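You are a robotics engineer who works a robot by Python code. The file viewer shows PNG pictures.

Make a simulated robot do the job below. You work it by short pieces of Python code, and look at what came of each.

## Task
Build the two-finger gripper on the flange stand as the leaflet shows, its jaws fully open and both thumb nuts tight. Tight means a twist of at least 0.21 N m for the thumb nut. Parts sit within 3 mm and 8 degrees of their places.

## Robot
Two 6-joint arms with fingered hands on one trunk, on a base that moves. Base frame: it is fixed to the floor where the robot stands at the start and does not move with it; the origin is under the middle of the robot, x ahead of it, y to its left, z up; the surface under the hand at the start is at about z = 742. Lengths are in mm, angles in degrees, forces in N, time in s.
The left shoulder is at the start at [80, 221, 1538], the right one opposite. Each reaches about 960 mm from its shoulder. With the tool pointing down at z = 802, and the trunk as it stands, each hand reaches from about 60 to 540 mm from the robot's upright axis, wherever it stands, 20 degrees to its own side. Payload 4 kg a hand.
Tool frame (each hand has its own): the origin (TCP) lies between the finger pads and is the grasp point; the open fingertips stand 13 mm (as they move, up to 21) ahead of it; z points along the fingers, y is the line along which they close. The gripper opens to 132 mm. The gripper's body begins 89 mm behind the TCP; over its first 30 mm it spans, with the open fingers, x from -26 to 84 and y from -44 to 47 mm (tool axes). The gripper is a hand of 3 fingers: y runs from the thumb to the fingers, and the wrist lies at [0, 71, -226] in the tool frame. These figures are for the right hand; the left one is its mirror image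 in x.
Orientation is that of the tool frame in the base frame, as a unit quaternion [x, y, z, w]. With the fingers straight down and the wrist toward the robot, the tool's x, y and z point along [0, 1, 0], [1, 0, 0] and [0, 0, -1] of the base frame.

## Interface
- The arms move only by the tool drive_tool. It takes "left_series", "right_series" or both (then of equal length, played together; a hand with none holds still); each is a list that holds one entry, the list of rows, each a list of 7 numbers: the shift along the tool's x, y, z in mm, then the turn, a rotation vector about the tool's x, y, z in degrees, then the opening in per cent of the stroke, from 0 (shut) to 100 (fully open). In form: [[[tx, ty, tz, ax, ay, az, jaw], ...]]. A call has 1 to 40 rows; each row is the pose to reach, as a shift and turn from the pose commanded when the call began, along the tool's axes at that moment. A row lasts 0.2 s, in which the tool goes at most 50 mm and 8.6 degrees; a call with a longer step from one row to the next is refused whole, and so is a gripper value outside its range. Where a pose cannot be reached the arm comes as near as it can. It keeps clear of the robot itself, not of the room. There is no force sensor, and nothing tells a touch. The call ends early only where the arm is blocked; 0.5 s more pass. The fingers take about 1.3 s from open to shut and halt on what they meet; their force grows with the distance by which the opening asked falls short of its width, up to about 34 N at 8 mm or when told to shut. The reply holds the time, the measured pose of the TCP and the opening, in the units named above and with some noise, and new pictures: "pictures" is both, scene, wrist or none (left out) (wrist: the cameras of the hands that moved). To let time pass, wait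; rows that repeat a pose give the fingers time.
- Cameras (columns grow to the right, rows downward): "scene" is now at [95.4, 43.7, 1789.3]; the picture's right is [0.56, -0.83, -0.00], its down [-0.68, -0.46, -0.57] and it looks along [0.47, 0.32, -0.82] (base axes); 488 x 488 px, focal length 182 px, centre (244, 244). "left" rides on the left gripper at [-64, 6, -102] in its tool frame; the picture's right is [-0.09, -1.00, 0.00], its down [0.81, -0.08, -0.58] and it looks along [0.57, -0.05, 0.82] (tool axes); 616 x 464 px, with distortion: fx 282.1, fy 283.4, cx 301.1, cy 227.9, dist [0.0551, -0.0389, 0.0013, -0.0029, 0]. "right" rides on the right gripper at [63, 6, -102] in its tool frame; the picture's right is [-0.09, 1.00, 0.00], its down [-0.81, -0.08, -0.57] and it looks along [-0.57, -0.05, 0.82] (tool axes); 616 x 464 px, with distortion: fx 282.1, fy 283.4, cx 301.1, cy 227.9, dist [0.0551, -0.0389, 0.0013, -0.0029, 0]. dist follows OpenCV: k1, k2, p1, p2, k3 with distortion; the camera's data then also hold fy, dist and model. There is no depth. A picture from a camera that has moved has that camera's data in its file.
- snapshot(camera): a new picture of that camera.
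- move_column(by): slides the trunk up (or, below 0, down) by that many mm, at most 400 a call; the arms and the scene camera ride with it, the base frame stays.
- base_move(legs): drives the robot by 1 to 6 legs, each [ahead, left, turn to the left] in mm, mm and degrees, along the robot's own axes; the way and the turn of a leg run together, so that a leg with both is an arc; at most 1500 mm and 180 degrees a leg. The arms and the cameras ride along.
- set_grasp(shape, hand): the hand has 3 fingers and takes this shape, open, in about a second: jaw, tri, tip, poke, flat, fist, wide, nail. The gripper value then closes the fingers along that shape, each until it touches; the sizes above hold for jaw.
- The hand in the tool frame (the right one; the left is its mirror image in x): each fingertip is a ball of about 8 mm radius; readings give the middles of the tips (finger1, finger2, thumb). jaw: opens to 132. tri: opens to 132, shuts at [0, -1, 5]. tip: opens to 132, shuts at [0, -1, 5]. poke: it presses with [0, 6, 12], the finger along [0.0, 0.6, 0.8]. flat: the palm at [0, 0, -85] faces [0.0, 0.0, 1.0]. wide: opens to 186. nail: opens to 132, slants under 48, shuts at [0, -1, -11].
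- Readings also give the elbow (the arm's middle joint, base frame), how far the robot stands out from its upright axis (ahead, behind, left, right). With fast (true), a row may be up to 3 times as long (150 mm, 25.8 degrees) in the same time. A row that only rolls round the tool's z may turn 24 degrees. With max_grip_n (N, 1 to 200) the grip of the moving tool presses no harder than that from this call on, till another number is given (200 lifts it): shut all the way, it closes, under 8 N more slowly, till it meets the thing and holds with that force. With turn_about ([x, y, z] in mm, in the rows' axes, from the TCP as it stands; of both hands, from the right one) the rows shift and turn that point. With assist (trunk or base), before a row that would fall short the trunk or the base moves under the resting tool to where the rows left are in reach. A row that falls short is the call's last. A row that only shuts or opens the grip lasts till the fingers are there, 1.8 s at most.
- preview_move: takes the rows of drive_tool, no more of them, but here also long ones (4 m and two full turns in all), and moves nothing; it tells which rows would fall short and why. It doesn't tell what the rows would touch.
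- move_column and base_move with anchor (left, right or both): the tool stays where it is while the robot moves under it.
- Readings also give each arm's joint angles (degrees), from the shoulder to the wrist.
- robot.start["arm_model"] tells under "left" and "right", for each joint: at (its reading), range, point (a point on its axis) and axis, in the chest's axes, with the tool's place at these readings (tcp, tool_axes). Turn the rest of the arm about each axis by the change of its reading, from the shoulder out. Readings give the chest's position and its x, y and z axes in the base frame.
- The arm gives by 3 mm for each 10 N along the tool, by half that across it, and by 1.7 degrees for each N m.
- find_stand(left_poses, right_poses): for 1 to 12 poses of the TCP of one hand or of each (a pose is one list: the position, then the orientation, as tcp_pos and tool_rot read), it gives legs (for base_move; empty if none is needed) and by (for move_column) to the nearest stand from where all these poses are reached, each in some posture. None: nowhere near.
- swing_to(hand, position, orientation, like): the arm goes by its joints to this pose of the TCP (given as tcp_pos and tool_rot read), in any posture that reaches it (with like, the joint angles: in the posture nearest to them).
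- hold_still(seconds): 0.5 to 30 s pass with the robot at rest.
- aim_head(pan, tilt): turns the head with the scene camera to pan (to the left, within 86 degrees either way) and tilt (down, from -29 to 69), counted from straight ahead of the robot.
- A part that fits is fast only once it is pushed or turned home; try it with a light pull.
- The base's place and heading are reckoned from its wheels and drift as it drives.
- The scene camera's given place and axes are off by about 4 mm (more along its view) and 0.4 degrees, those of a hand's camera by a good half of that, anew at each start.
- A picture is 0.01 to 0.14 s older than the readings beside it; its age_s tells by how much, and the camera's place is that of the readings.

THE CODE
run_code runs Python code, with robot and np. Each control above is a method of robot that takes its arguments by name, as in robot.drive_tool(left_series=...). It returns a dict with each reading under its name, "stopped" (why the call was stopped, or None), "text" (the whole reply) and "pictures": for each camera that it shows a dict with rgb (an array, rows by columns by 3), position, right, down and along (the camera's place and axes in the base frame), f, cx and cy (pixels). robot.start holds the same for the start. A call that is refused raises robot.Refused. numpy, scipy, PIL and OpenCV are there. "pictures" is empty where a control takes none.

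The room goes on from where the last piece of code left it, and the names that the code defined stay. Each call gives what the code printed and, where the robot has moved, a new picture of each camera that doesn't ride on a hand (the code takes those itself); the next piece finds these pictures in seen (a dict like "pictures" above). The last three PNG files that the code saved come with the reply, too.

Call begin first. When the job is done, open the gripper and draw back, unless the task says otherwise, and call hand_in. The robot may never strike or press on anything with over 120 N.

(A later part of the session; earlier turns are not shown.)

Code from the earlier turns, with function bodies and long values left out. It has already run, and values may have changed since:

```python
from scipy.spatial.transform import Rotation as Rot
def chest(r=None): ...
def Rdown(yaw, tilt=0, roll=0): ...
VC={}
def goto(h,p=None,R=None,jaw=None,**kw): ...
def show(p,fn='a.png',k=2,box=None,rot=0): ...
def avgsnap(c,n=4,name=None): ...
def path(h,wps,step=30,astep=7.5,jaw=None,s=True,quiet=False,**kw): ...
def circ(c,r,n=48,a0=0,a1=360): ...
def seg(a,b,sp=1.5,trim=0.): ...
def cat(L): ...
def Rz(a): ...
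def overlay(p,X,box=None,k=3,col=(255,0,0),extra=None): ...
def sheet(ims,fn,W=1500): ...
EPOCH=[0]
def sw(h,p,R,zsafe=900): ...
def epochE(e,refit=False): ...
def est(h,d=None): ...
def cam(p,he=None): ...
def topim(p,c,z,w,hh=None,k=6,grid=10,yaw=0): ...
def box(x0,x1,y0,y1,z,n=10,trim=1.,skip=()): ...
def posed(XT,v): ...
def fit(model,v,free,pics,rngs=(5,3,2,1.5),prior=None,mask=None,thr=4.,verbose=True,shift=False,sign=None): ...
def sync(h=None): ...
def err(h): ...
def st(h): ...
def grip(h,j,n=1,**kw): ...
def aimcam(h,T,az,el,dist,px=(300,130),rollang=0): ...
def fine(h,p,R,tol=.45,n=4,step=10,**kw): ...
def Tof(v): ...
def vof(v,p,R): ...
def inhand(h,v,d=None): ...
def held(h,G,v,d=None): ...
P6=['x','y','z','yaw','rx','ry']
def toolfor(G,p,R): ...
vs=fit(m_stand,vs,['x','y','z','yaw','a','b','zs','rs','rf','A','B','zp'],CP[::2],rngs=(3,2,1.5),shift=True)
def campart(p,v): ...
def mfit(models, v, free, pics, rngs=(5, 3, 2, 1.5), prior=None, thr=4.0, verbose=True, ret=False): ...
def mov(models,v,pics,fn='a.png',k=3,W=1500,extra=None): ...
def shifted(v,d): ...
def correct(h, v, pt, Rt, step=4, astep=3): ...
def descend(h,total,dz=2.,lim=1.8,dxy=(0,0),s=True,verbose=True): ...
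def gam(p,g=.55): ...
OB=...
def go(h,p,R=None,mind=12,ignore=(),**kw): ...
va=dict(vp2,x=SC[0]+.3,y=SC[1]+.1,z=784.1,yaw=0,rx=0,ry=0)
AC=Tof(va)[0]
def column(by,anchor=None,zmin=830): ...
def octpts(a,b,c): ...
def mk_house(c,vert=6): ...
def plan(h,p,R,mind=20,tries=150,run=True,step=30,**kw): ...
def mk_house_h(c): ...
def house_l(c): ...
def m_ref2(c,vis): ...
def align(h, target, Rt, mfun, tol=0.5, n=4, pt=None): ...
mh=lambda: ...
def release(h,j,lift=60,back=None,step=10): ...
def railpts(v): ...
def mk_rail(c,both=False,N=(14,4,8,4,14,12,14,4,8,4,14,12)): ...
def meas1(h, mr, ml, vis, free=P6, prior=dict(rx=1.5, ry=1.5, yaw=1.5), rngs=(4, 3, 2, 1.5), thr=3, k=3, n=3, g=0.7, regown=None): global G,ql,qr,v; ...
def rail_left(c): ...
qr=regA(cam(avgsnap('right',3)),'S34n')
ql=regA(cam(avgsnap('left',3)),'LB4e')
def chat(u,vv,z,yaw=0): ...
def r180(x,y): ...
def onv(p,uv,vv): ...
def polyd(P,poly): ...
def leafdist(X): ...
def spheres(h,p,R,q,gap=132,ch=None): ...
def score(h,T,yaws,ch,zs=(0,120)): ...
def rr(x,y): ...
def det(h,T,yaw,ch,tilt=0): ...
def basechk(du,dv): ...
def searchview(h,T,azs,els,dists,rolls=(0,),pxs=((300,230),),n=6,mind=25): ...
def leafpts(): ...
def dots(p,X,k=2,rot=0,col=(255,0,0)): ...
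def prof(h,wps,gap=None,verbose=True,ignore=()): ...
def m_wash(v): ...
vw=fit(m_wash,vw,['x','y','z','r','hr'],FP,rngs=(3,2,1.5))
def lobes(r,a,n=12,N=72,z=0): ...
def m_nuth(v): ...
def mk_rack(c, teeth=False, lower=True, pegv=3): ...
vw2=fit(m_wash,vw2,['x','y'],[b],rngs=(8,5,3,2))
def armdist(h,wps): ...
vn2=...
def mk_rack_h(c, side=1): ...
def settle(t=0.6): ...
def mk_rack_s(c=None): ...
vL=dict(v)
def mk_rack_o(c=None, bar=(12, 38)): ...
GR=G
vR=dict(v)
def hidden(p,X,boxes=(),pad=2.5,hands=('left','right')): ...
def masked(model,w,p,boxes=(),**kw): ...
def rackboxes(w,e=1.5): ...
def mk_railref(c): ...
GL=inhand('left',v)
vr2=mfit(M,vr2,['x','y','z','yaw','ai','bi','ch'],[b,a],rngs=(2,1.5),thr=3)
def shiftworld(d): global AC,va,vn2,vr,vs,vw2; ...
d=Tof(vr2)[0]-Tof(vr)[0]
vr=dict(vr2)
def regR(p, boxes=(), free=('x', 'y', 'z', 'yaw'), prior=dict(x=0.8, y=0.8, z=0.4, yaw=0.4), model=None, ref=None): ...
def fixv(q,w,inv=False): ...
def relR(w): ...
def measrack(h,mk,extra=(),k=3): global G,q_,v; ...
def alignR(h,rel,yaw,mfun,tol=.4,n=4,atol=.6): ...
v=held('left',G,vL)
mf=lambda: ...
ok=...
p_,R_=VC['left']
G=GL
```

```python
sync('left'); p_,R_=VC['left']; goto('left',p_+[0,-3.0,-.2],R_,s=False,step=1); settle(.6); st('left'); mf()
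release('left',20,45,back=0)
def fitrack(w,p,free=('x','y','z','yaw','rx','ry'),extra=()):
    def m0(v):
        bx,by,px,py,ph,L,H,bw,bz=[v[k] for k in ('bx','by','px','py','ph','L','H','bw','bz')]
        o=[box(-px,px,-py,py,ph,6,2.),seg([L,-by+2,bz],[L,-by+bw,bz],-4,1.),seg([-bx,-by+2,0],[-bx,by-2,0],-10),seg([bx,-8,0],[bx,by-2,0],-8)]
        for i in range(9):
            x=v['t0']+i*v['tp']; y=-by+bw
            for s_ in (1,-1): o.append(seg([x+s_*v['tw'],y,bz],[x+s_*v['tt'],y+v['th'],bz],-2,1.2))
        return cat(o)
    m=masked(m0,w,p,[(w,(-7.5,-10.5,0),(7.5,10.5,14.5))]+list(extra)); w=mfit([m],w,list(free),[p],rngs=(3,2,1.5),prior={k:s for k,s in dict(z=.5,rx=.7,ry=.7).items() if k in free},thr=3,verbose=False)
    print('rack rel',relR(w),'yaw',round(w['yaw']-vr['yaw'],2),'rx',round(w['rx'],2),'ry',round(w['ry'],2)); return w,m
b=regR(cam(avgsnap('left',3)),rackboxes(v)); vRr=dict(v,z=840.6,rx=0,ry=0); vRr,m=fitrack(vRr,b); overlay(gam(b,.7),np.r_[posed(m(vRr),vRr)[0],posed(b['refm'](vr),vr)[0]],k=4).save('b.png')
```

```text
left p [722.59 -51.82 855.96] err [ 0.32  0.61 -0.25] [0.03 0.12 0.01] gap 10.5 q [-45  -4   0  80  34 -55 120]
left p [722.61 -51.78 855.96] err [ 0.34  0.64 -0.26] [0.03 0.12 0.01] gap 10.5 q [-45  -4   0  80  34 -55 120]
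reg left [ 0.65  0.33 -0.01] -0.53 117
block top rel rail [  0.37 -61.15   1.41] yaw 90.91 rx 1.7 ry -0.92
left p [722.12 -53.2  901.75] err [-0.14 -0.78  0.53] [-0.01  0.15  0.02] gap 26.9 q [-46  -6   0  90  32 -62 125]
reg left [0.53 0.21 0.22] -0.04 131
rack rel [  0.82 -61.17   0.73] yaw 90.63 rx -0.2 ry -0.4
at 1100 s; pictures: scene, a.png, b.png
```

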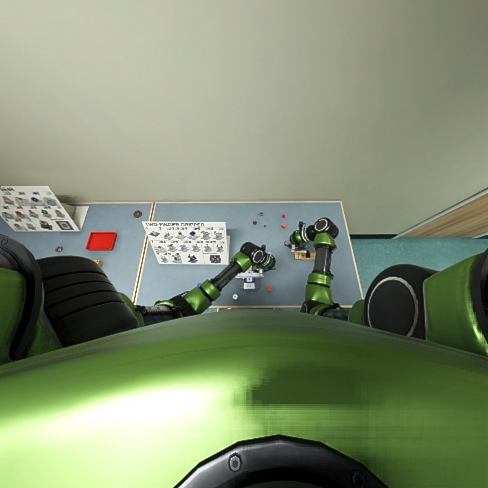

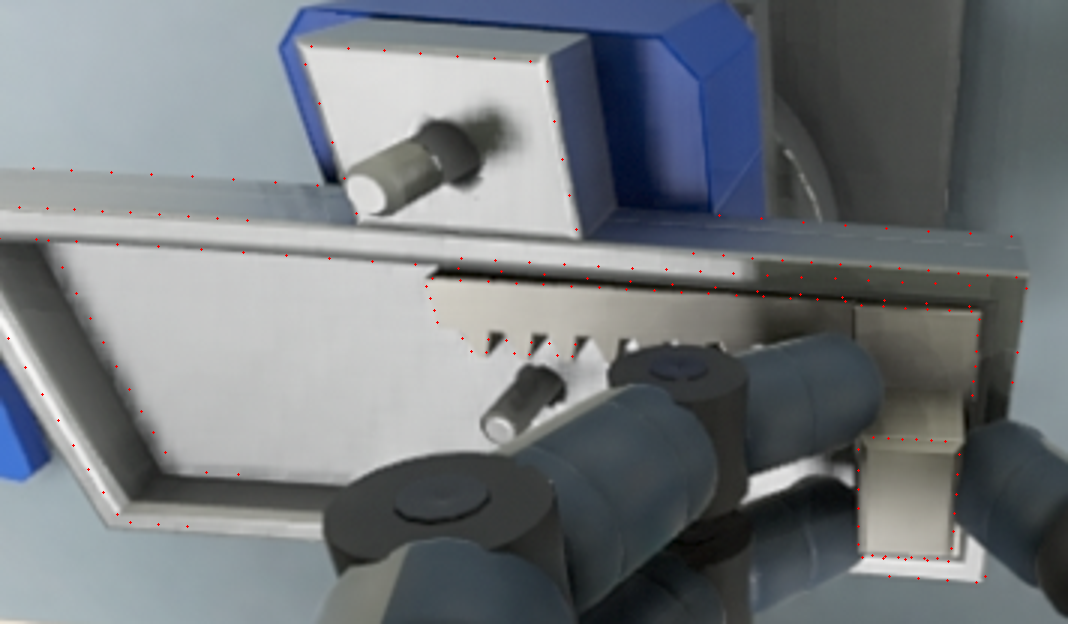

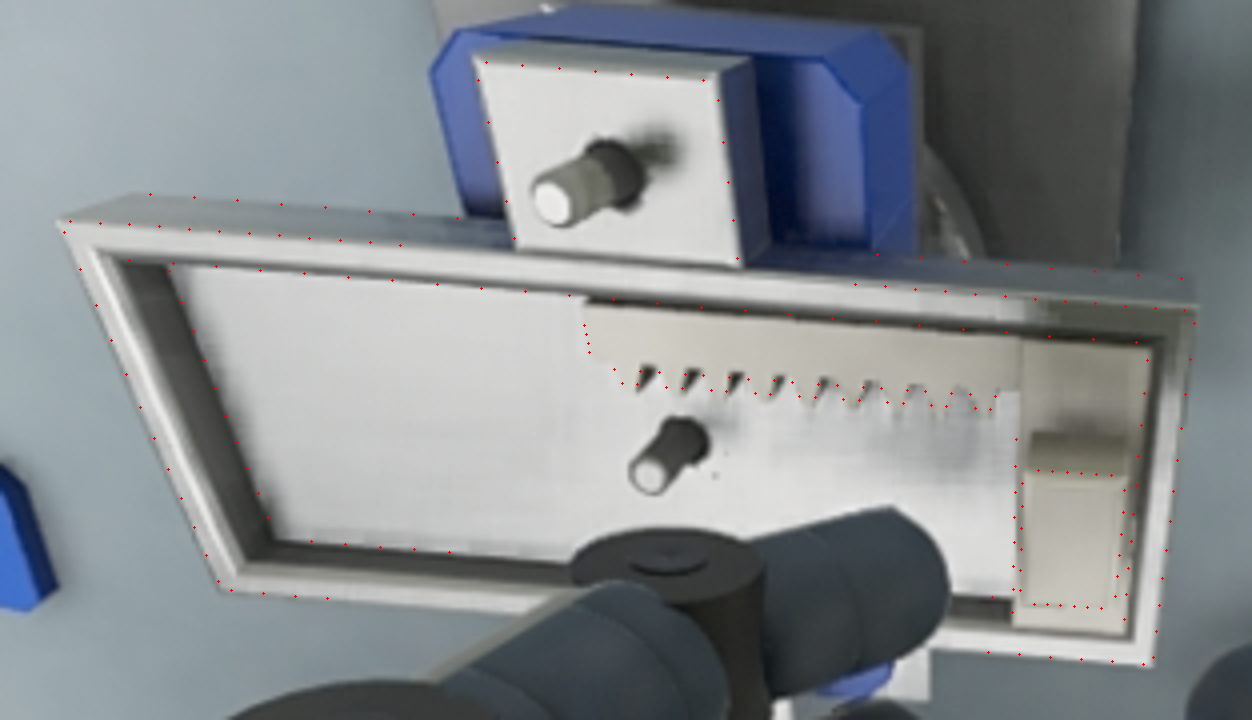

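```python
OB['pegR']=(711,731,-59,-44,856.5)
go('left',est('left')[0]+[0,0,50]); grip('left',100)
plan('left',[730,330,1060],Rdown(135)); sw('left',[730,330,1060],Rdown(250),zsafe=950)
o=searchview('left',AC+[0,40,62],(100,110,120,135),(18,26),(230,260),(0,15,-15),((300,300),),n=8)
```

```text
left p [723.47 -52.83 951.73] err [ 1.34  0.37 -0.02] [-0.08 -0.09  0.04] gap 26.9 q [-45  -7   0  99  30 -69 130]
left hand would fall short: row 4, 5 (row 4: the arm would meet the robot's body; short by 16.0 mm and 1.0 degrees; another posture of the arm reaches the last pose; with assist the robot looks for a 
left hand would fall short: row 4, 5 (row 4: the arm would meet the robot's body; short by 17.0 mm and 3.0 degrees; another posture of the arm reaches the last pose; with assist the robot looks for a 
left hand would fall short: row 5 (row 5: the arm would meet the robot's body; short by 82.0 mm and 12.0 degrees; another posture of the arm reaches the last pose; with assist the robot looks for a pl
via [ 741.62  212.34 1061.91]
left p [ 729.49  331.22 1057.77] err [-0.51  1.22 -2.23] [-0.09  0.1  -0.08] gap 131.0 q [ 37 -23   0 130  40 -98 107]
swing clearance 120 1021
left p [ 729.37  329.36 1059.79] err [-0.63 -0.64 -0.21] [ 0.11 -0.01  0.11] gap 131.0 q [   4  -26    0  132  -36  -87 -119]
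34 (110, 26, 230, -15, (300, 300)) [670. 158. 867.] [ -15.  -32.    0.  103.   -9.  -44. -129.]
32 (100, 18, 230, 15, (300, 300)) [707. 170. 849.] [   2.  -34.    0.   92. -101.   17.  -65.]
32 (120, 26, 230, -15, (300, 300)) [652. 147. 867.] [ -26.  -34.    0.  104.  -21.  -48. -103.]
32 (135, 26, 230, 0, (300, 300)) [635. 133. 865.] [-65. -34.   0. 102. -43. -72. -53.]
31 (100, 18, 260, 15, (300, 300)) [702. 198. 858.] [  20.  -35.    0.   94. -106.   32.  -70.]
31 (110, 18, 230, 0, (300, 300)) [678. 163. 848.] [ -11.  -35.    0.   97.   -4.  -17. -141.]
31 (110, 26, 230, 0, (300, 300)) [678. 161. 865.] [ -24.  -35.    0.  102.  -29.  -32. -114.]
31 (120, 18, 230, -15, (300, 300)) [651. 149. 850.] [ -16.  -35.    0.   99.  -11.  -33. -114.]
at 1112 s; pictures: scene
```

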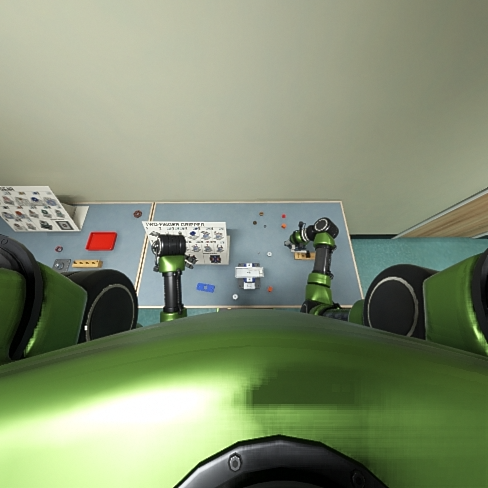

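```python
P,R=aimcam('left',AC+[0,40,62],128,28,265,(300,300)); plan('left',P,R)
G=GR; v=held('right',G,vR); c0,R0=Tof(vr)
tp,tR=toolfor(G,c0+R0@[0,59.5,45],R0@Rz(270))
w=[([770,-50,935],Rdown(270)),(tp+[0,0,25],tR),(tp,tR),(tp-[0,0,45],tR)]
s_=prof('right',w,ignore=('rail','ears')); d_=armdist('right',w); print(d_)
if s_>15 and d_>20:
    path('right',w[:3],step=15,astep=5); settle(.6)
    a=cam(avgsnap('right',3)); b=cam(avgsnap('left',3)); v=held('right',G,v)
    sheet([overlay(gam(q,.8),np.r_[posed(mk_rack(campart(q,v),True)(v),v)[0],posed(mk_railref(campart(q,vr))(vr),vr)[0]],k=3) for q in (a,b)],'a.png',1800)
```

```text
left p [626.21 166.62 887.14] err [-1.    0.06  1.24] [-0.06 -0.26  0.1 ] gap 131.0 q [-59 -40   0 108 -44 -66 -63]
margin 20.1 leaflet 95 obst 19 j6 51 q [-41. -10.   0.  84.  38. -51. 114.]
65.79569230129653
right p [719.35  69.37 899.78] err [-0.48  0.18 -0.54] [ 0.08 -0.08  0.25] gap 9.9 q [-41 -13   0  95  34 -57 120]
at 1120 s; pictures: scene, a.png
```

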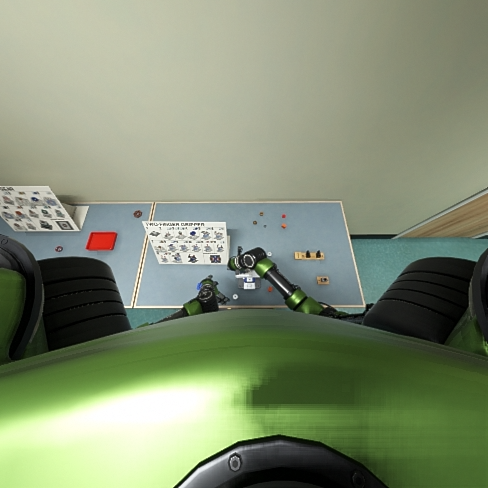

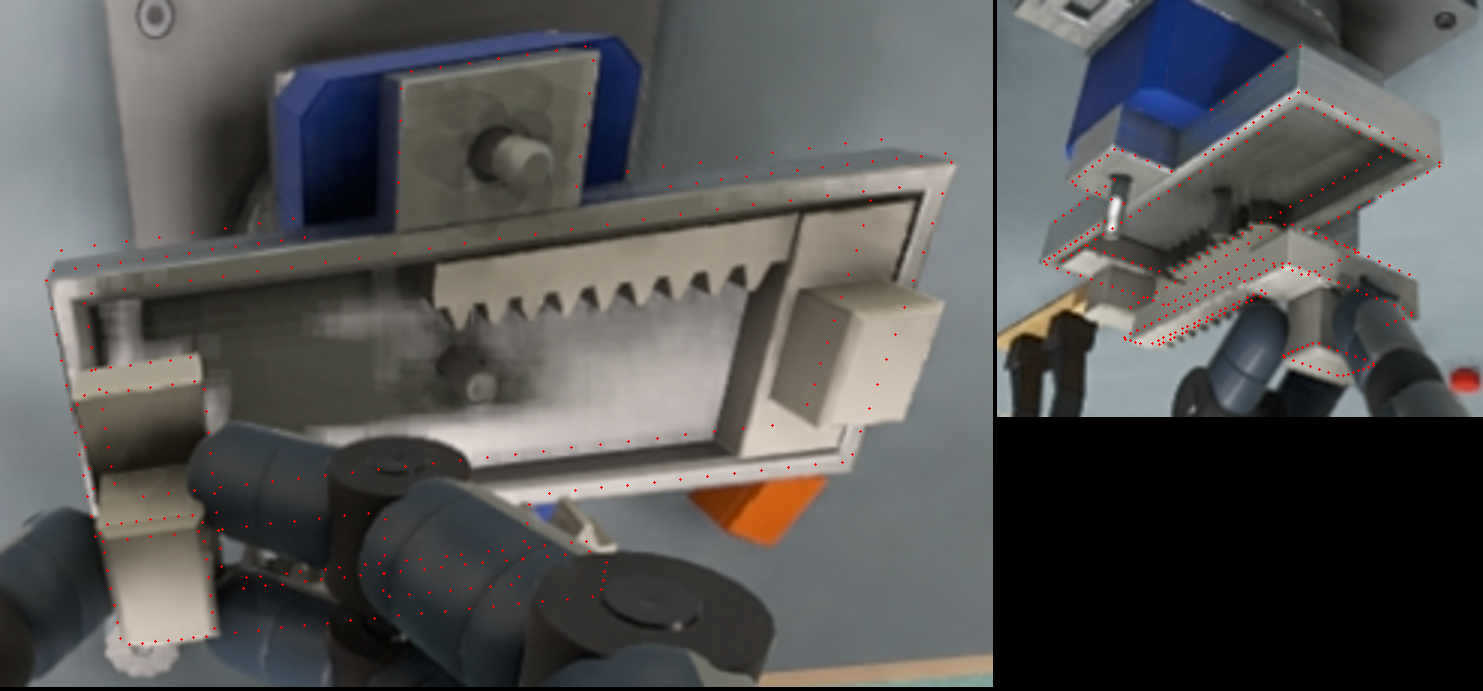

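```python
def rack_obs(v):
    bx,by,px,py,ph,L,H,bw,bz=[v[k] for k in ('bx','by','px','py','ph','L','H','bw','bz')]
    return cat([seg([bx,-by,bz],[L,-by,bz],-16,1.2),seg([-bx,-by,-H],[L,-by,-H],-18,1.2),seg([L,-by,bz],[L,-by,-H],-4,1.2),seg([-bx,-by,0],[bx,-by,0],-5,1.2),seg([-bx,-by,0],[-bx,-by,-H],-4,1.2),
                seg([-bx,-by,-H],[-bx,by,-H],-10,1.2),seg([-bx,-by,0],[-bx,-10,0],-4,1.2),seg([-bx,by,0],[-bx,by,-H],-4,1.2),seg([px,-py,0],[px,-py,ph],-4,2),seg([px,-py,ph],[px,py,ph],-5,2)])
def measrack2(k=3,own=mk_rack_o(bar=None)):
    global v,G,qr,ql
    pr=cam(avgsnap('right',3)); pl=cam(avgsnap('left',3)); w=held('right',G,v); bx=rackboxes(w)+rackboxes(vRr)
    qr=regR(pr,bx); ql=regR(pl,bx); v=fixv(qr,w)
    M=[own,masked(rack_obs,v,ql,pad=1)]; v=mfit(M,v,P6,[qr,ql],rngs=(3,2,1.5),prior=dict(z=1,rx=2,ry=2),thr=3); G=inhand('right',fixv(qr,v,True))
    print('block top rel rail',relR(v),'yaw',round(v['yaw']-vr['yaw'],2),'rx',round(v['rx'],2),'ry',round(v['ry'],2))
    sheet([overlay(gam(q,.7),np.r_[posed(m(v),v)[0],posed(q['refm'](vr),vr)[0]],k=k) for q,m in zip((qr,ql),M)],'a.png',1800)
mf=measrack2; mf(); alignR('right',[0,59.5,28],270.4,mf,n=1); alignR('right',[0,59.5,13],270.4,mf)
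```

```text
reg right [ 0.86  0.36 -0.18] 0.15 108
reg left [ 1.37 -0.09  0.3 ] -0.07 127
{'x': 720.26, 'y': 69.03, 'z': 885.26, 'yaw': -87.78, 'rx': 0.87, 'ry': 0.19} [(51, 0.45, 0.59), (64, 0.28, 0.61)]
block top rel rail [ 0.28 59.07 45.23] yaw -88.17 rx 0.87 ry 0.19
reg right [ 1.44 -0.04 -0.26] -0.08 109
reg left [ 1.34 -0.06  0.27] -0.07 117
{'x': 721.51, 'y': 69.29, 'z': 868.75, 'yaw': -89.65, 'rx': 1.57, 'ry': -0.08} [(52, 0.2, 0.71), (71, 0.2, 0.77)]
block top rel rail [ 1.47 59.35 28.72] yaw -90.03 rx 1.57 ry -0.08
aligned [ 1.47 -0.14  0.72] 1.45
reg right [ 0.04 -0.46  0.01] -0.2 101
reg left [ 1.34 -0.01  0.29] -0.06 103
{'x': 718.91, 'y': 69.58, 'z': 854.19, 'yaw': -89.46, 'rx': 0.34, 'ry': -0.77} [(50, 0.31, 0.74), (67, 0.4, 0.66)]
block top rel rail [-1.18 59.66 14.17] yaw -89.85 rx 0.34 ry -0.77
reg right [ 0.82  0.03 -0.25] -0.07 98
reg left [ 1.36 -0.01  0.3 ] -0.09 111
{'x': 721.32, 'y': 69.58, 'z': 853.37, 'yaw': -89.06, 'rx': 0.44, 'ry': 0.24} [(49, 0.36, 0.71), (70, 0.21, 0.74)]
block top rel rail [ 1.23 59.65 13.34] yaw -89.45 rx 0.44 ry 0.24
reg right [ 1.26 -0.85 -0.32] -0.13 100
reg left [1.39 0.02 0.3 ] -0.07 110
{'x': 720.08, 'y': 69.04, 'z': 852.72, 'yaw': -89.13, 'rx': -0.06, 'ry': 0.45} [(49, 0.25, 0.73), (69, 0.27, 0.75)]
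block top rel rail [-0.02 59.12 12.7 ] yaw -89.51 rx -0.06 ry 0.45
aligned [-0.01 -0.38 -0.3 ] 0.59
at 1126 s; pictures: scene, a.png
```

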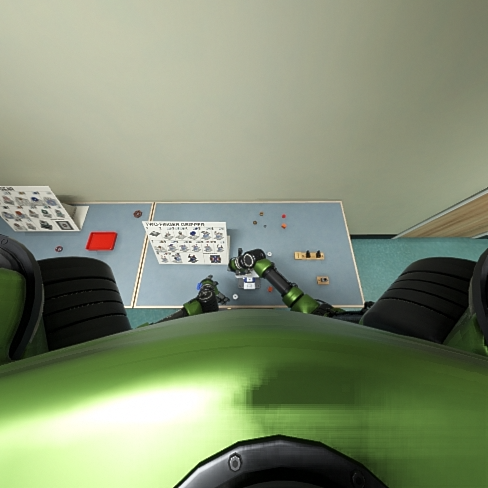

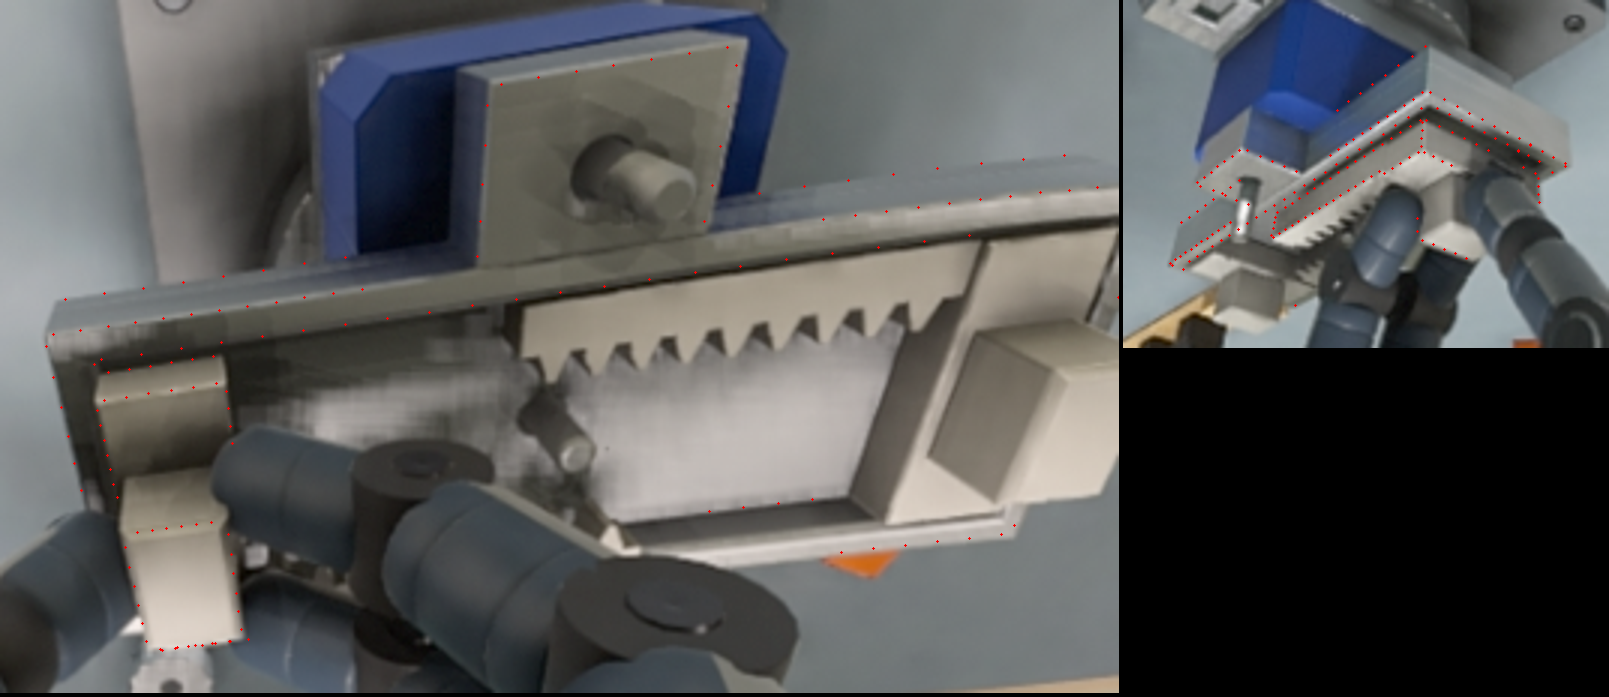

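```python
ok=descend('right',7,1.5,1.5); mf()
if ok and relR(v)[2]<7.5:
    ok=descend('right',relR(v)[2]-1.2,1.5,1.3,s=False); mf()
```

```text
down 1.5 z 865.12 err [ 0.79  0.46 -0.3 ] [ 0.   -0.05 -0.05] 10.0
down 3.0 z 862.86 err [ 0.11  0.   -1.07] [ 0.01 -0.02 -0.05] 10.1
down 4.5 z 860.48 err [-1.38 -0.58 -1.94] [-0.1   0.08  0.06] 10.1
down 6.0 z 859.39 err [-0.51 -1.01 -1.53] [-0.04  0.09 -0.03] 9.3
down 7.0 z 858.33 err [-0.26 -1.01 -1.6 ] [ 0.02 -0.03 -0.08] 9.3
reg right [ 0.78 -0.63 -0.2 ] -0.33 96
reg left [ 1.38 -0.06  0.29] -0.09 90
{'x': 720.05, 'y': 68.23, 'z': 844.04, 'yaw': -89.7, 'rx': 0.22, 'ry': 1.42} [(48, 0.31, 0.71), (66, 0.28, 0.74)]
block top rel rail [-0.08 58.32  4.01] yaw -90.08 rx 0.22 ry 1.42
down 1.5 z 858.24 err [ 0.27  0.18 -0.18] [ 0.02 -0.03  0.02] 9.8
down 2.8 z 856.58 err [-0.9  -0.81 -0.53] [-0.02 -0.02  0.02] 9.9
reg right [ 1.02 -0.65 -0.41] 0.36 97
reg left [ 1.26 -0.06  0.26] -0.15 96
{'x': 719.38, 'y': 68.25, 'z': 843.15, 'yaw': -88.15, 'rx': 0.47, 'ry': 0.74} [(49, 0.27, 0.73), (70, 0.27, 0.76)]
block top rel rail [-0.75 58.34  3.12] yaw -88.54 rx 0.47 ry 0.74
at 1135 s; pictures: scene, a.png
```

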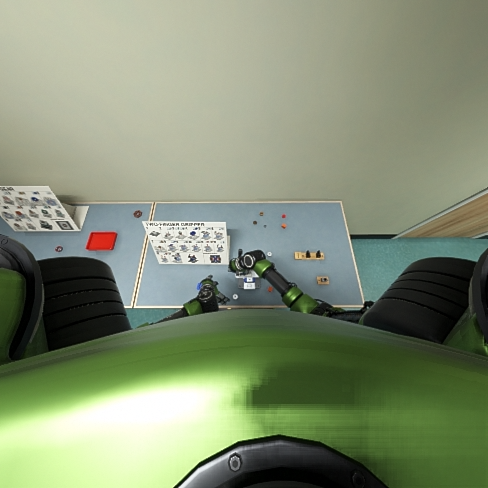

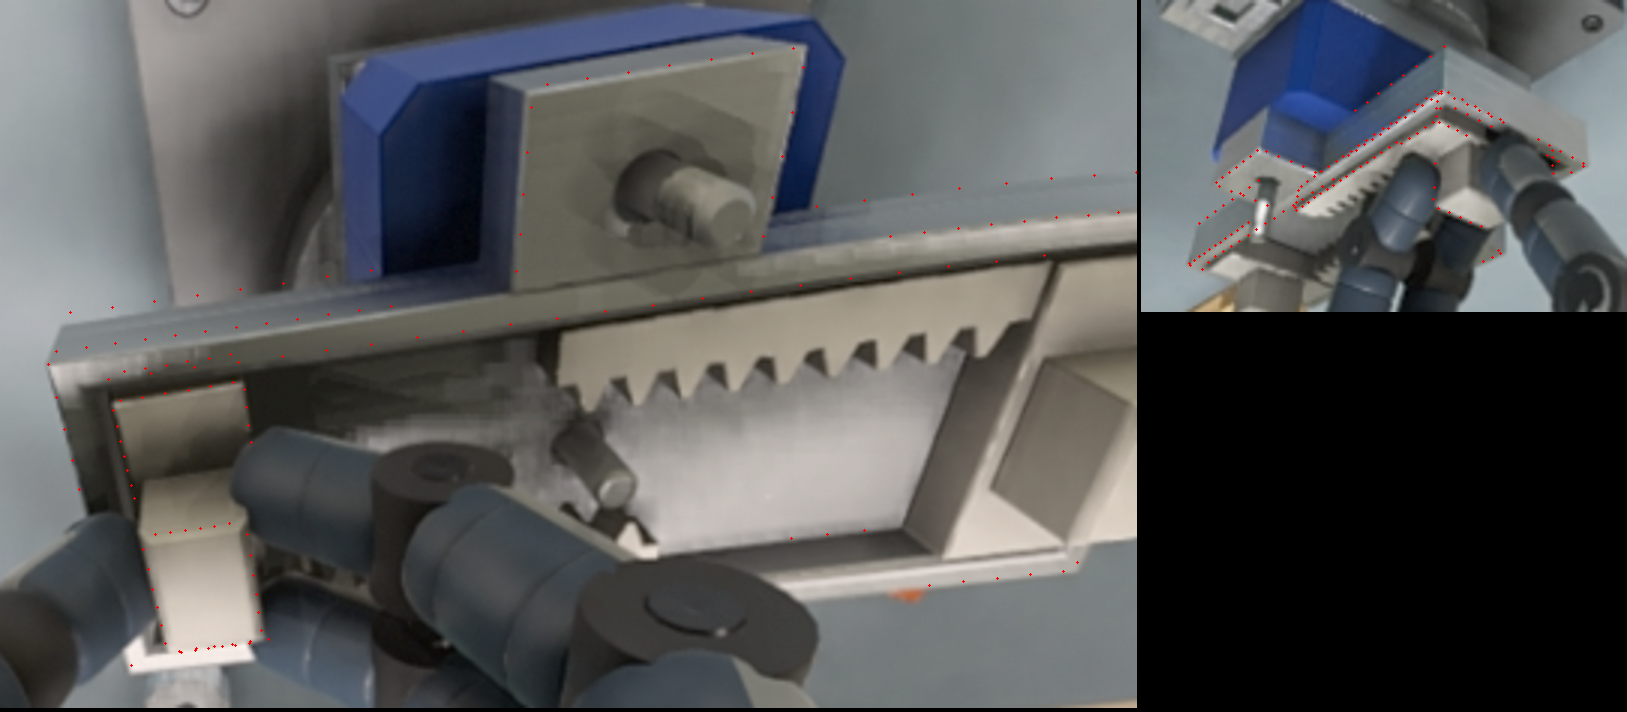

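```python
sync('right'); p_,R_=VC['right']; goto('right',p_+[.8,3.4,-.8],R_,s=False,step=1); settle(.6); st('right'); mf()
release('right',20,50,back=0); grip('right',100)
go('right',[735,15,915],Rdown(270)); settle(.6)
a=cam(avgsnap('right',3)); b=cam(avgsnap('left',3)); vLr=dict(v,z=840.7,rx=0,ry=0); bx=rackboxes(vLr)+rackboxes(vRr)
M=[masked(mk_railref(campart(q,vr)),vr,q,bx) for q in (a,b)]; vr=mfit(M,vr,['x','y','z','yaw'],[a,b],rngs=(3,2,1.5),thr=3)
a=regR(a,bx); vLr,m1=fitrack(shifted(vLr,[-1,0,0]),a); vRr,m2=fitrack(shifted(vRr,[-1,0,0]),a)
overlay(gam(a,.7),np.r_[posed(m1(vLr),vLr)[0],posed(m2(vRr),vRr)[0],posed(a['refm'](vr),vr)[0]],k=4).save('b.png')
```

```text
right p [718.37  71.55 855.19] err [ 0.17 -0.82 -0.59] [-0.08 -0.   -0.01] gap 10.6 q [-41  -9   0  84  39 -53 116]
right p [719.17  72.34 855.79] err [ 0.98 -0.04  0.01] [-0.01 -0.01 -0.08] gap 10.5 q [-41  -9   0  84  39 -53 116]
reg right [0.79 0.03 0.06] -0.21 100
reg left [ 0.91 -0.61  0.37] -0.41 98
{'x': 720.64, 'y': 71.93, 'z': 842.45, 'yaw': -89.12, 'rx': -0.63, 'ry': 0.22} [(46, 0.46, 0.65), (64, 0.22, 0.8)]
block top rel rail [ 0.53 62.01  2.43] yaw -89.5 rx -0.63 ry 0.22
right p [718.31  73.06 904.52] err [ 0.11  0.69 -1.26] [-0.02  0.01  0.03] gap 27.4 q [-41 -12   0  95  35 -59 122]
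right p [735.58  15.67 916.67] err [0.58 0.67 1.67] [-0.05 -0.06 -0.06] gap 131.1 q [-31 -15   0 100  37 -67 111]
{'x': 719.44, 'y': 10.5, 'z': 840.14, 'yaw': 0.29} [(140, 0.38, 0.61), (138, 0.37, 0.72)]
reg right [-0.13  0.07 -0.23] -0.02 141
rack rel [ 0.26 60.19  0.76] yaw -89.12 rx 0.02 ry -0.01
rack rel [  0.43 -61.18   0.77] yaw 90.72 rx -0.25 ry -0.31
at 1145 s; pictures: scene, a.png, b.png
```

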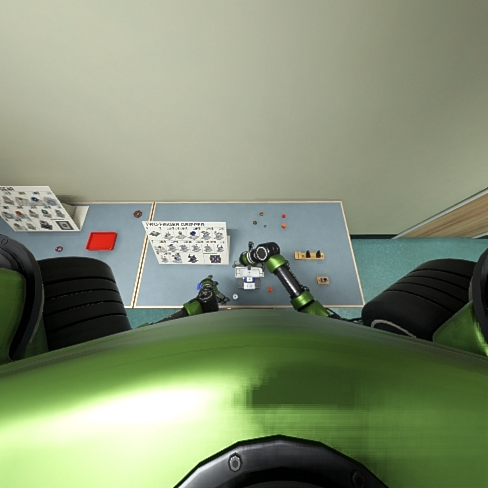

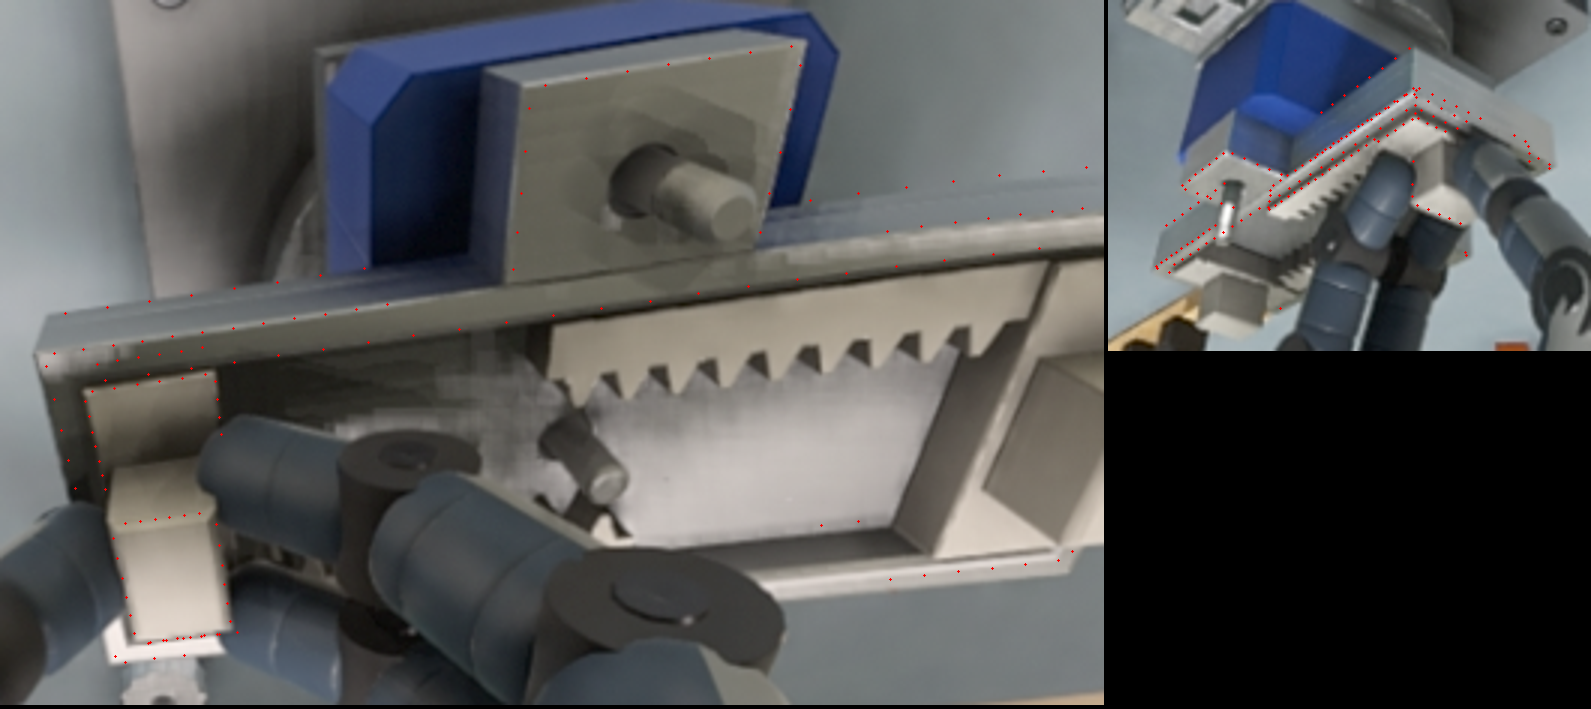

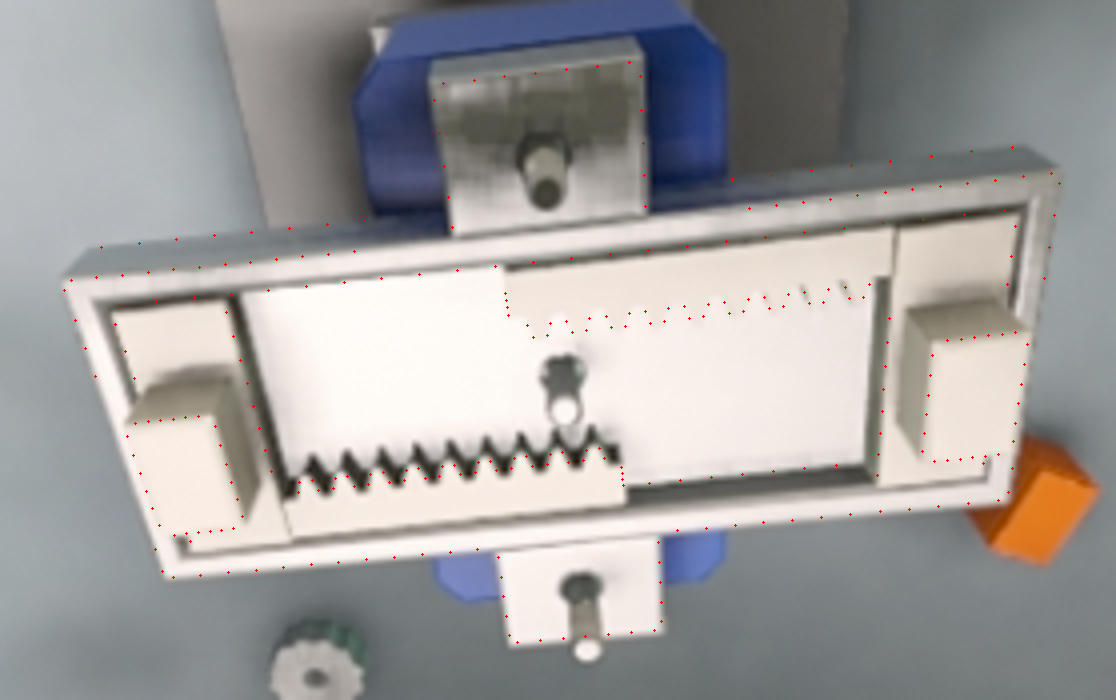

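```python
OB['pegL']=(709,730,63,79,856.5); OB['pegR']=(709,730,-58,-43,856.5)
g,tips=grip('right',30); print(g,tips)
fy=tips[:2,1].mean()-8; c0,R0=Tof(vr); face=relR(vLr)[1]-6.8; print(fy,face)
R=R0@Rdown(270); Pc=c0+R0@[0,face+fy,18.5]
go('right',Pc+[0,-4,30],R); fine('right',Pc+[0,-4,0],R,n=2,step=8)
def lookL():
    global vLr
    a=regR(cam(avgsnap('right',3)),rackboxes(vLr)+rackboxes(vRr)); w=mfit([masked(mk_rack_o(bar=None),vLr,a,pad=1)],vLr,['x','y'],[a],rngs=(3,2,1.5),thr=3,verbose=False); vLr=w; print('left rack',relR(w))
lookL()
for dy in (-1.5,0,1.2,2.2):
    goto('right',Pc+[0,dy,0],R,s=False,step=1.5,quiet=True); settle(.5); print(dy,err('right')[0]); 
lookL()
goto('right',Pc+[0,-4,0],R,s=False,step=2,quiet=True); goto('right',Pc+[0,-4,40],R,s=False,step=10,quiet=True); grip('right',100); go('right',[735,15,915],Rdown(270)); settle(.6)
def survey_racks(h='right'):
    global vr,vLr,vRr
    a=cam(avgsnap('right',3)); b=cam(avgsnap('left',3)); bx=rackboxes(vLr)+rackboxes(vRr)
    M=[masked(mk_railref(campart(q,vr)),vr,q,bx) for q in (a,b)]; vr=mfit(M,vr,['x','y','z','yaw'],[a,b],rngs=(3,2,1.5),thr=3)
    a=regR(a if h=='right' else b,bx); vLr,m1=fitrack(vLr,a); vRr,m2=fitrack(vRr,a)
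    overlay(gam(a,.9),np.r_[posed(m1(vLr),vLr)[0],posed(m2(vRr),vRr)[0],posed(a['refm'](vr),vr)[0]],k=4).save('b.png'); return a
a=survey_racks(); topim(gam(a,1.2),Tof(vr)[0],839.2,30,28,k=14,grid=5,yaw=vr['yaw']).save('a.png')
```

```text
39.6 [[ 11.3  28.    5.1]
 [-11.6  28.3   4.9]
 [ -0.1 -29.    4. ]]
20.15 53.38857127247904
right p [720.02  81.21 887.45] err [ 1.02  1.15 -1.1 ] [-0.    0.21  0.03] gap 39.6 q [-43 -10   0  91  35 -56 119]
right at [718.67  80.44 857.19] err [-0.33  0.38 -1.36] [-0.11 -0.17 -0.37] tries 2
reg right [-0.16  0.51  0.  ] -0.45 102
left rack [-0.06 59.68  0.76]
-1.5 [ 0.58  1.1  -0.19]
0 [-0.37  0.85 -0.85]
1.2 [-0.77  0.74 -0.91]
2.2 [-0.91  1.07 -1.05]
reg right [-0.05 -0.26  0.06] -0.5 102
left rack [-1.67 61.16  0.76]
right p [733.89  16.26 915.27] err [-1.11  1.26  0.27] [0.24 0.2  0.44] gap 131.0 q [-30 -15   0 100  38 -67 110]
{'x': 719.48, 'y': 11.4, 'z': 840.34, 'yaw': 0.32} [(141, 0.43, 0.6), (132, 0.54, 0.55)]
reg right [-0.15 -0.11 -0.09] -0.1 142
rack rel [ 0.55 61.58  0.69] yaw -89.79 rx 0.09 ry -0.12
rack rel [  0.3  -61.31   0.68] yaw 90.68 rx -0.27 ry -0.29
at 1161 s; pictures: scene, b.png, a.png
```

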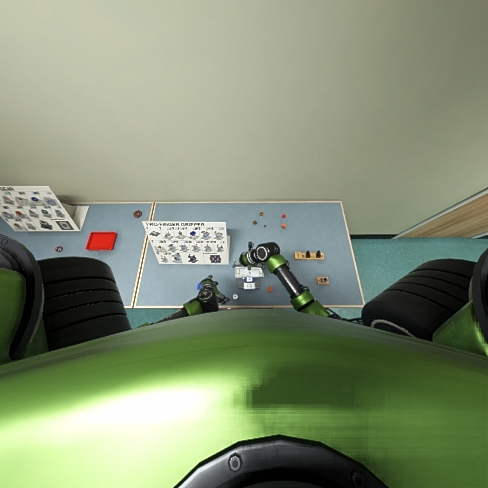

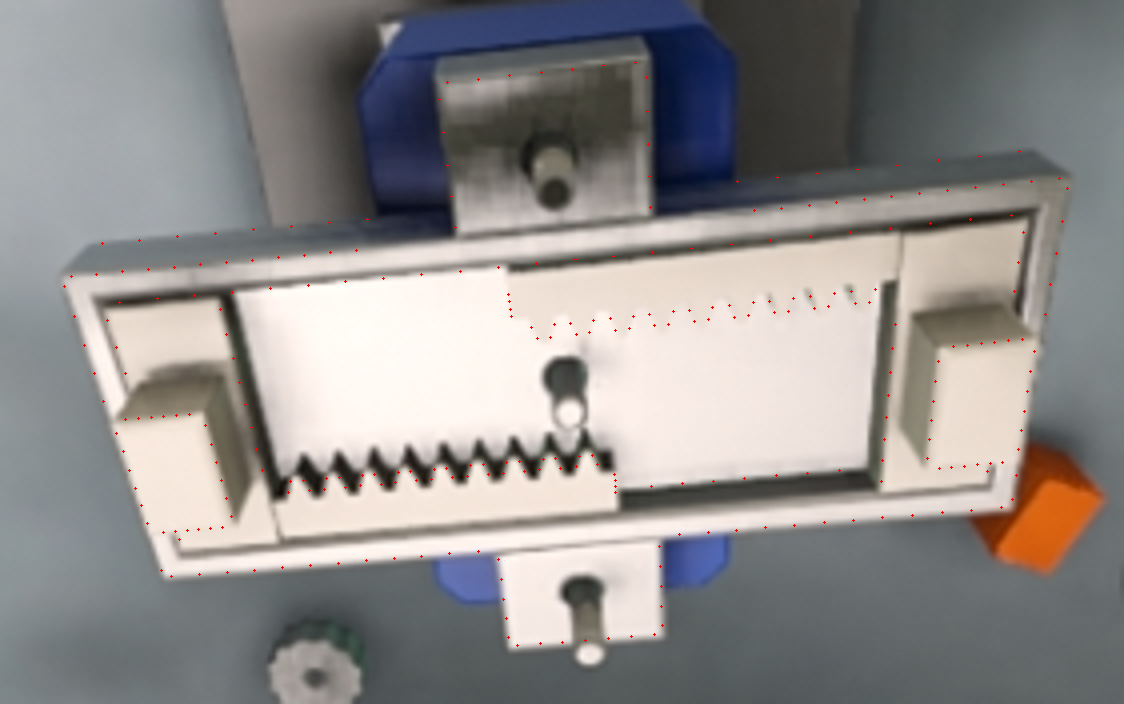

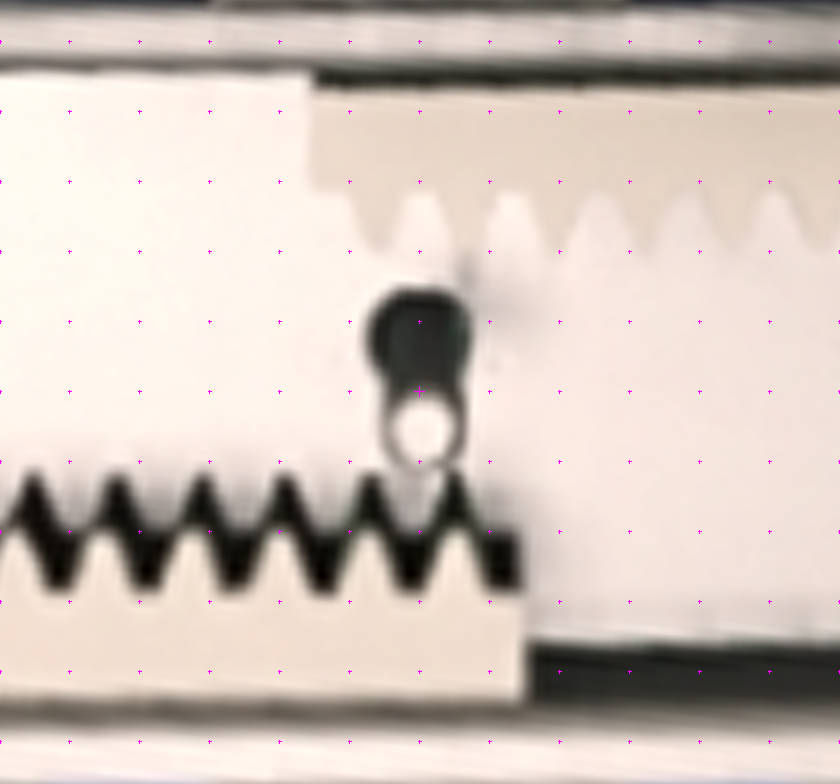

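```python
def parkleft():
    plan('left',[690,330,1060],Rdown(240))
def trunk(z,anchor=None):
    column(z-chest()[0][2],anchor); epochE(EPOCH[0],True)
parkleft()
go('right',[800,-60,1000],Rdown(255))
trunk(1420)
PN=[]
for P,yw in (([1030,-60,850],225),([1050,-45,815],250),([1045,-70,830],275)):
    w=[(P,Rdown(yw))]
    if prof('right',w)>15:
        path('right',w,quiet=True); settle(.6); PN.append(cam(avgsnap('right',3)))
sheet([topim(gam(p,.8),(1066,-37),750,24,24,k=10,grid=5) for p in PN],'a.png',1500); show(gam(PN[-1],.9),'b.png',1.5)
```

```text
left p [ 691.37  328.88 1057.39] err [ 1.37 -1.12 -2.61] [-0.23  0.35 -0.18] gap 131.0 q [   8  -35    0  136  -31  -77 -128]
right p [799.88 -60.5  999.85] err [-0.12 -0.5  -0.15] [ 0.04  0.25 -0.26] gap 131.0 q [-13 -14   0 113  35 -80 118]
chest [ 418.94   26.64 1421.1 ] [-673.0, 167.0] epoch 17
left p [691.09 329.77 895.9 ] err [0. 0. 0.] [ 0. -0.  0.] gap 131.0 q [   8  -35    0  136  -31  -77 -127]
right p [799.01 -57.99 837.99] err [0. 0. 0.] [-0. -0. -0.] gap 131.0 q [-13 -14   0 113  35 -80 118]
epoch 17 4 [ 416.7   27.  1420.8]
margin 31.2 leaflet 88 obst 55 j6 64 q [-10.  17.   0.  79.  24. -64. 141.]
margin 36.2 leaflet 89 obst 59 j6 65 q [ -9.  26.   0.  60.  37. -69. 111.]
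margin 28.1 leaflet 86 obst 61 j6 73 q [ -6.  30.   0.  57.  40. -87.  88.]
at 1177 s; pictures: scene, a.png, b.png
```

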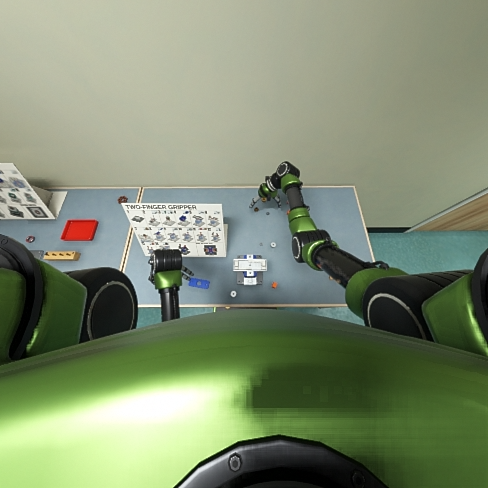

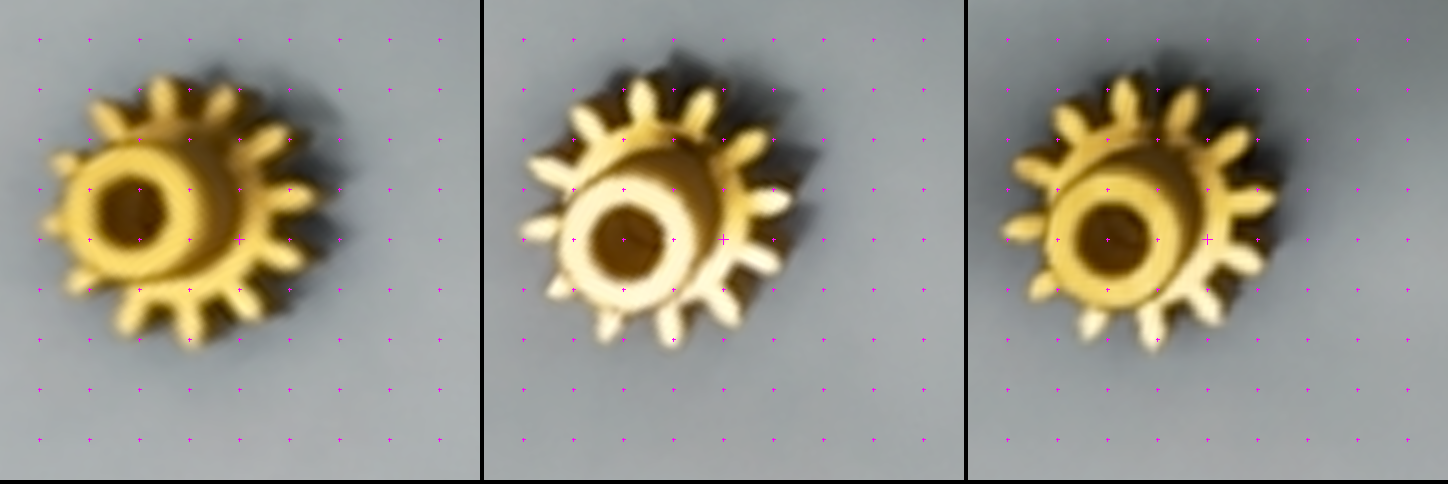

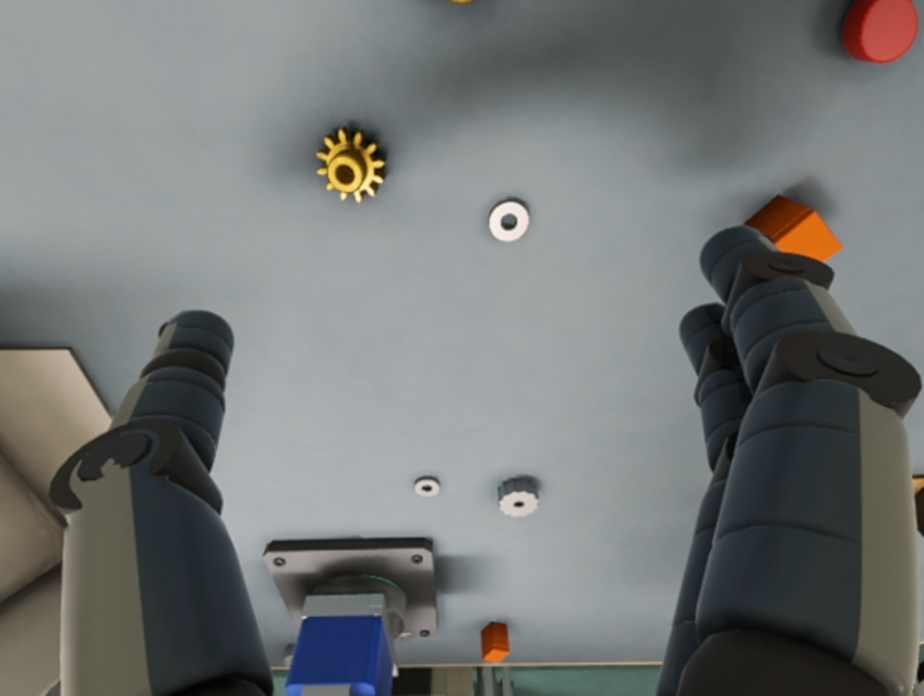

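```python
def mk_pin(c,hub=True,bore=True,sides=False):
    # origin: middle of the gear's top face; a tooth lies along +x
    def m(v):
        o=[]
        for i in range(12):
            Rr=Rz(30*i); d=Rr@[1,0,0]; 
            if d[:2]@c[:2]/np.linalg.norm(c[:2])<-.75 and np.hypot(*c[:2])/c[2]>.3: continue
            for s in (1,-1): o.append(seg(Rr@[10.8,s*v['w1'],0],Rr@[13.0,s*v['w2'],0],-3))
            o.append((np.array([Rr@[v['rt'],0,0]]),np.array([Rr@[0,1.,0]])))
        if hub: o.append(circ([0,0,v['hh']],v['rh'],20))
        if bore: o.append(circ([0,0,v['hh']],v['rb'],14))
        return cat(o)
    return m
vp=dict(x=1068.6,y=-30.6,z=749.5,yaw=6.5,rx=0,ry=0,w1=1.35,w2=.9,rt=13.8,hh=13,rh=6.4,rb=3.5,H=8.2)
M=[mk_pin(campart(p,vp),False,False) for p in PN]; vp=mfit(M,vp,['x','y','z','yaw','w1','w2','rt'],PN,rngs=(2,1.5,1.5),thr=3)
M=[mk_pin(campart(p,vp),False,True) for p in PN]; vp=mfit(M,vp,['hh'],PN,rngs=(4,3,2),thr=3)
M=[mk_pin(campart(p,vp)) for p in PN]; vp=mfit(M,vp,['x','y','z','yaw','hh','rh','rb'],PN,rngs=(2,1.5),thr=3); mov(M,vp,PN,k=7)
vw1=dict(vw,x=1047,y=-94,z=744); dots(PN[-1],[[1047,-94,744]]).crop((500,200,800,400)).save('b.png'); vw1=fit(m_wash,vw1,['x','y','z'],PN[1:],rngs=(8,5,3,2))
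```

```text
{'x': 1068.48, 'y': -30.11, 'z': 749.67, 'yaw': 7.07, 'w1': 1.19, 'w2': 0.81, 'rt': 13.21} [(63, 0.48, 0.68), (63, 0.14, 1.0), (63, 0.2, 0.95)]
{'hh': 10.93} [(77, 0.51, 0.62), (77, 0.14, 1.0), (77, 0.19, 0.96)]
{'x': 1068.46, 'y': -30.1, 'z': 749.62, 'yaw': 7.07, 'hh': 10.83, 'rh': 6.22, 'rb': 3.58} [(97, 0.53, 0.61), (97, 0.14, 1.0), (97, 0.2, 0.94)]
{'x': 1043.93, 'y': -95.58, 'z': 744.02} n 88 med 0.14 inl 0.99
at 1177 s; pictures: a.png, b.png
```

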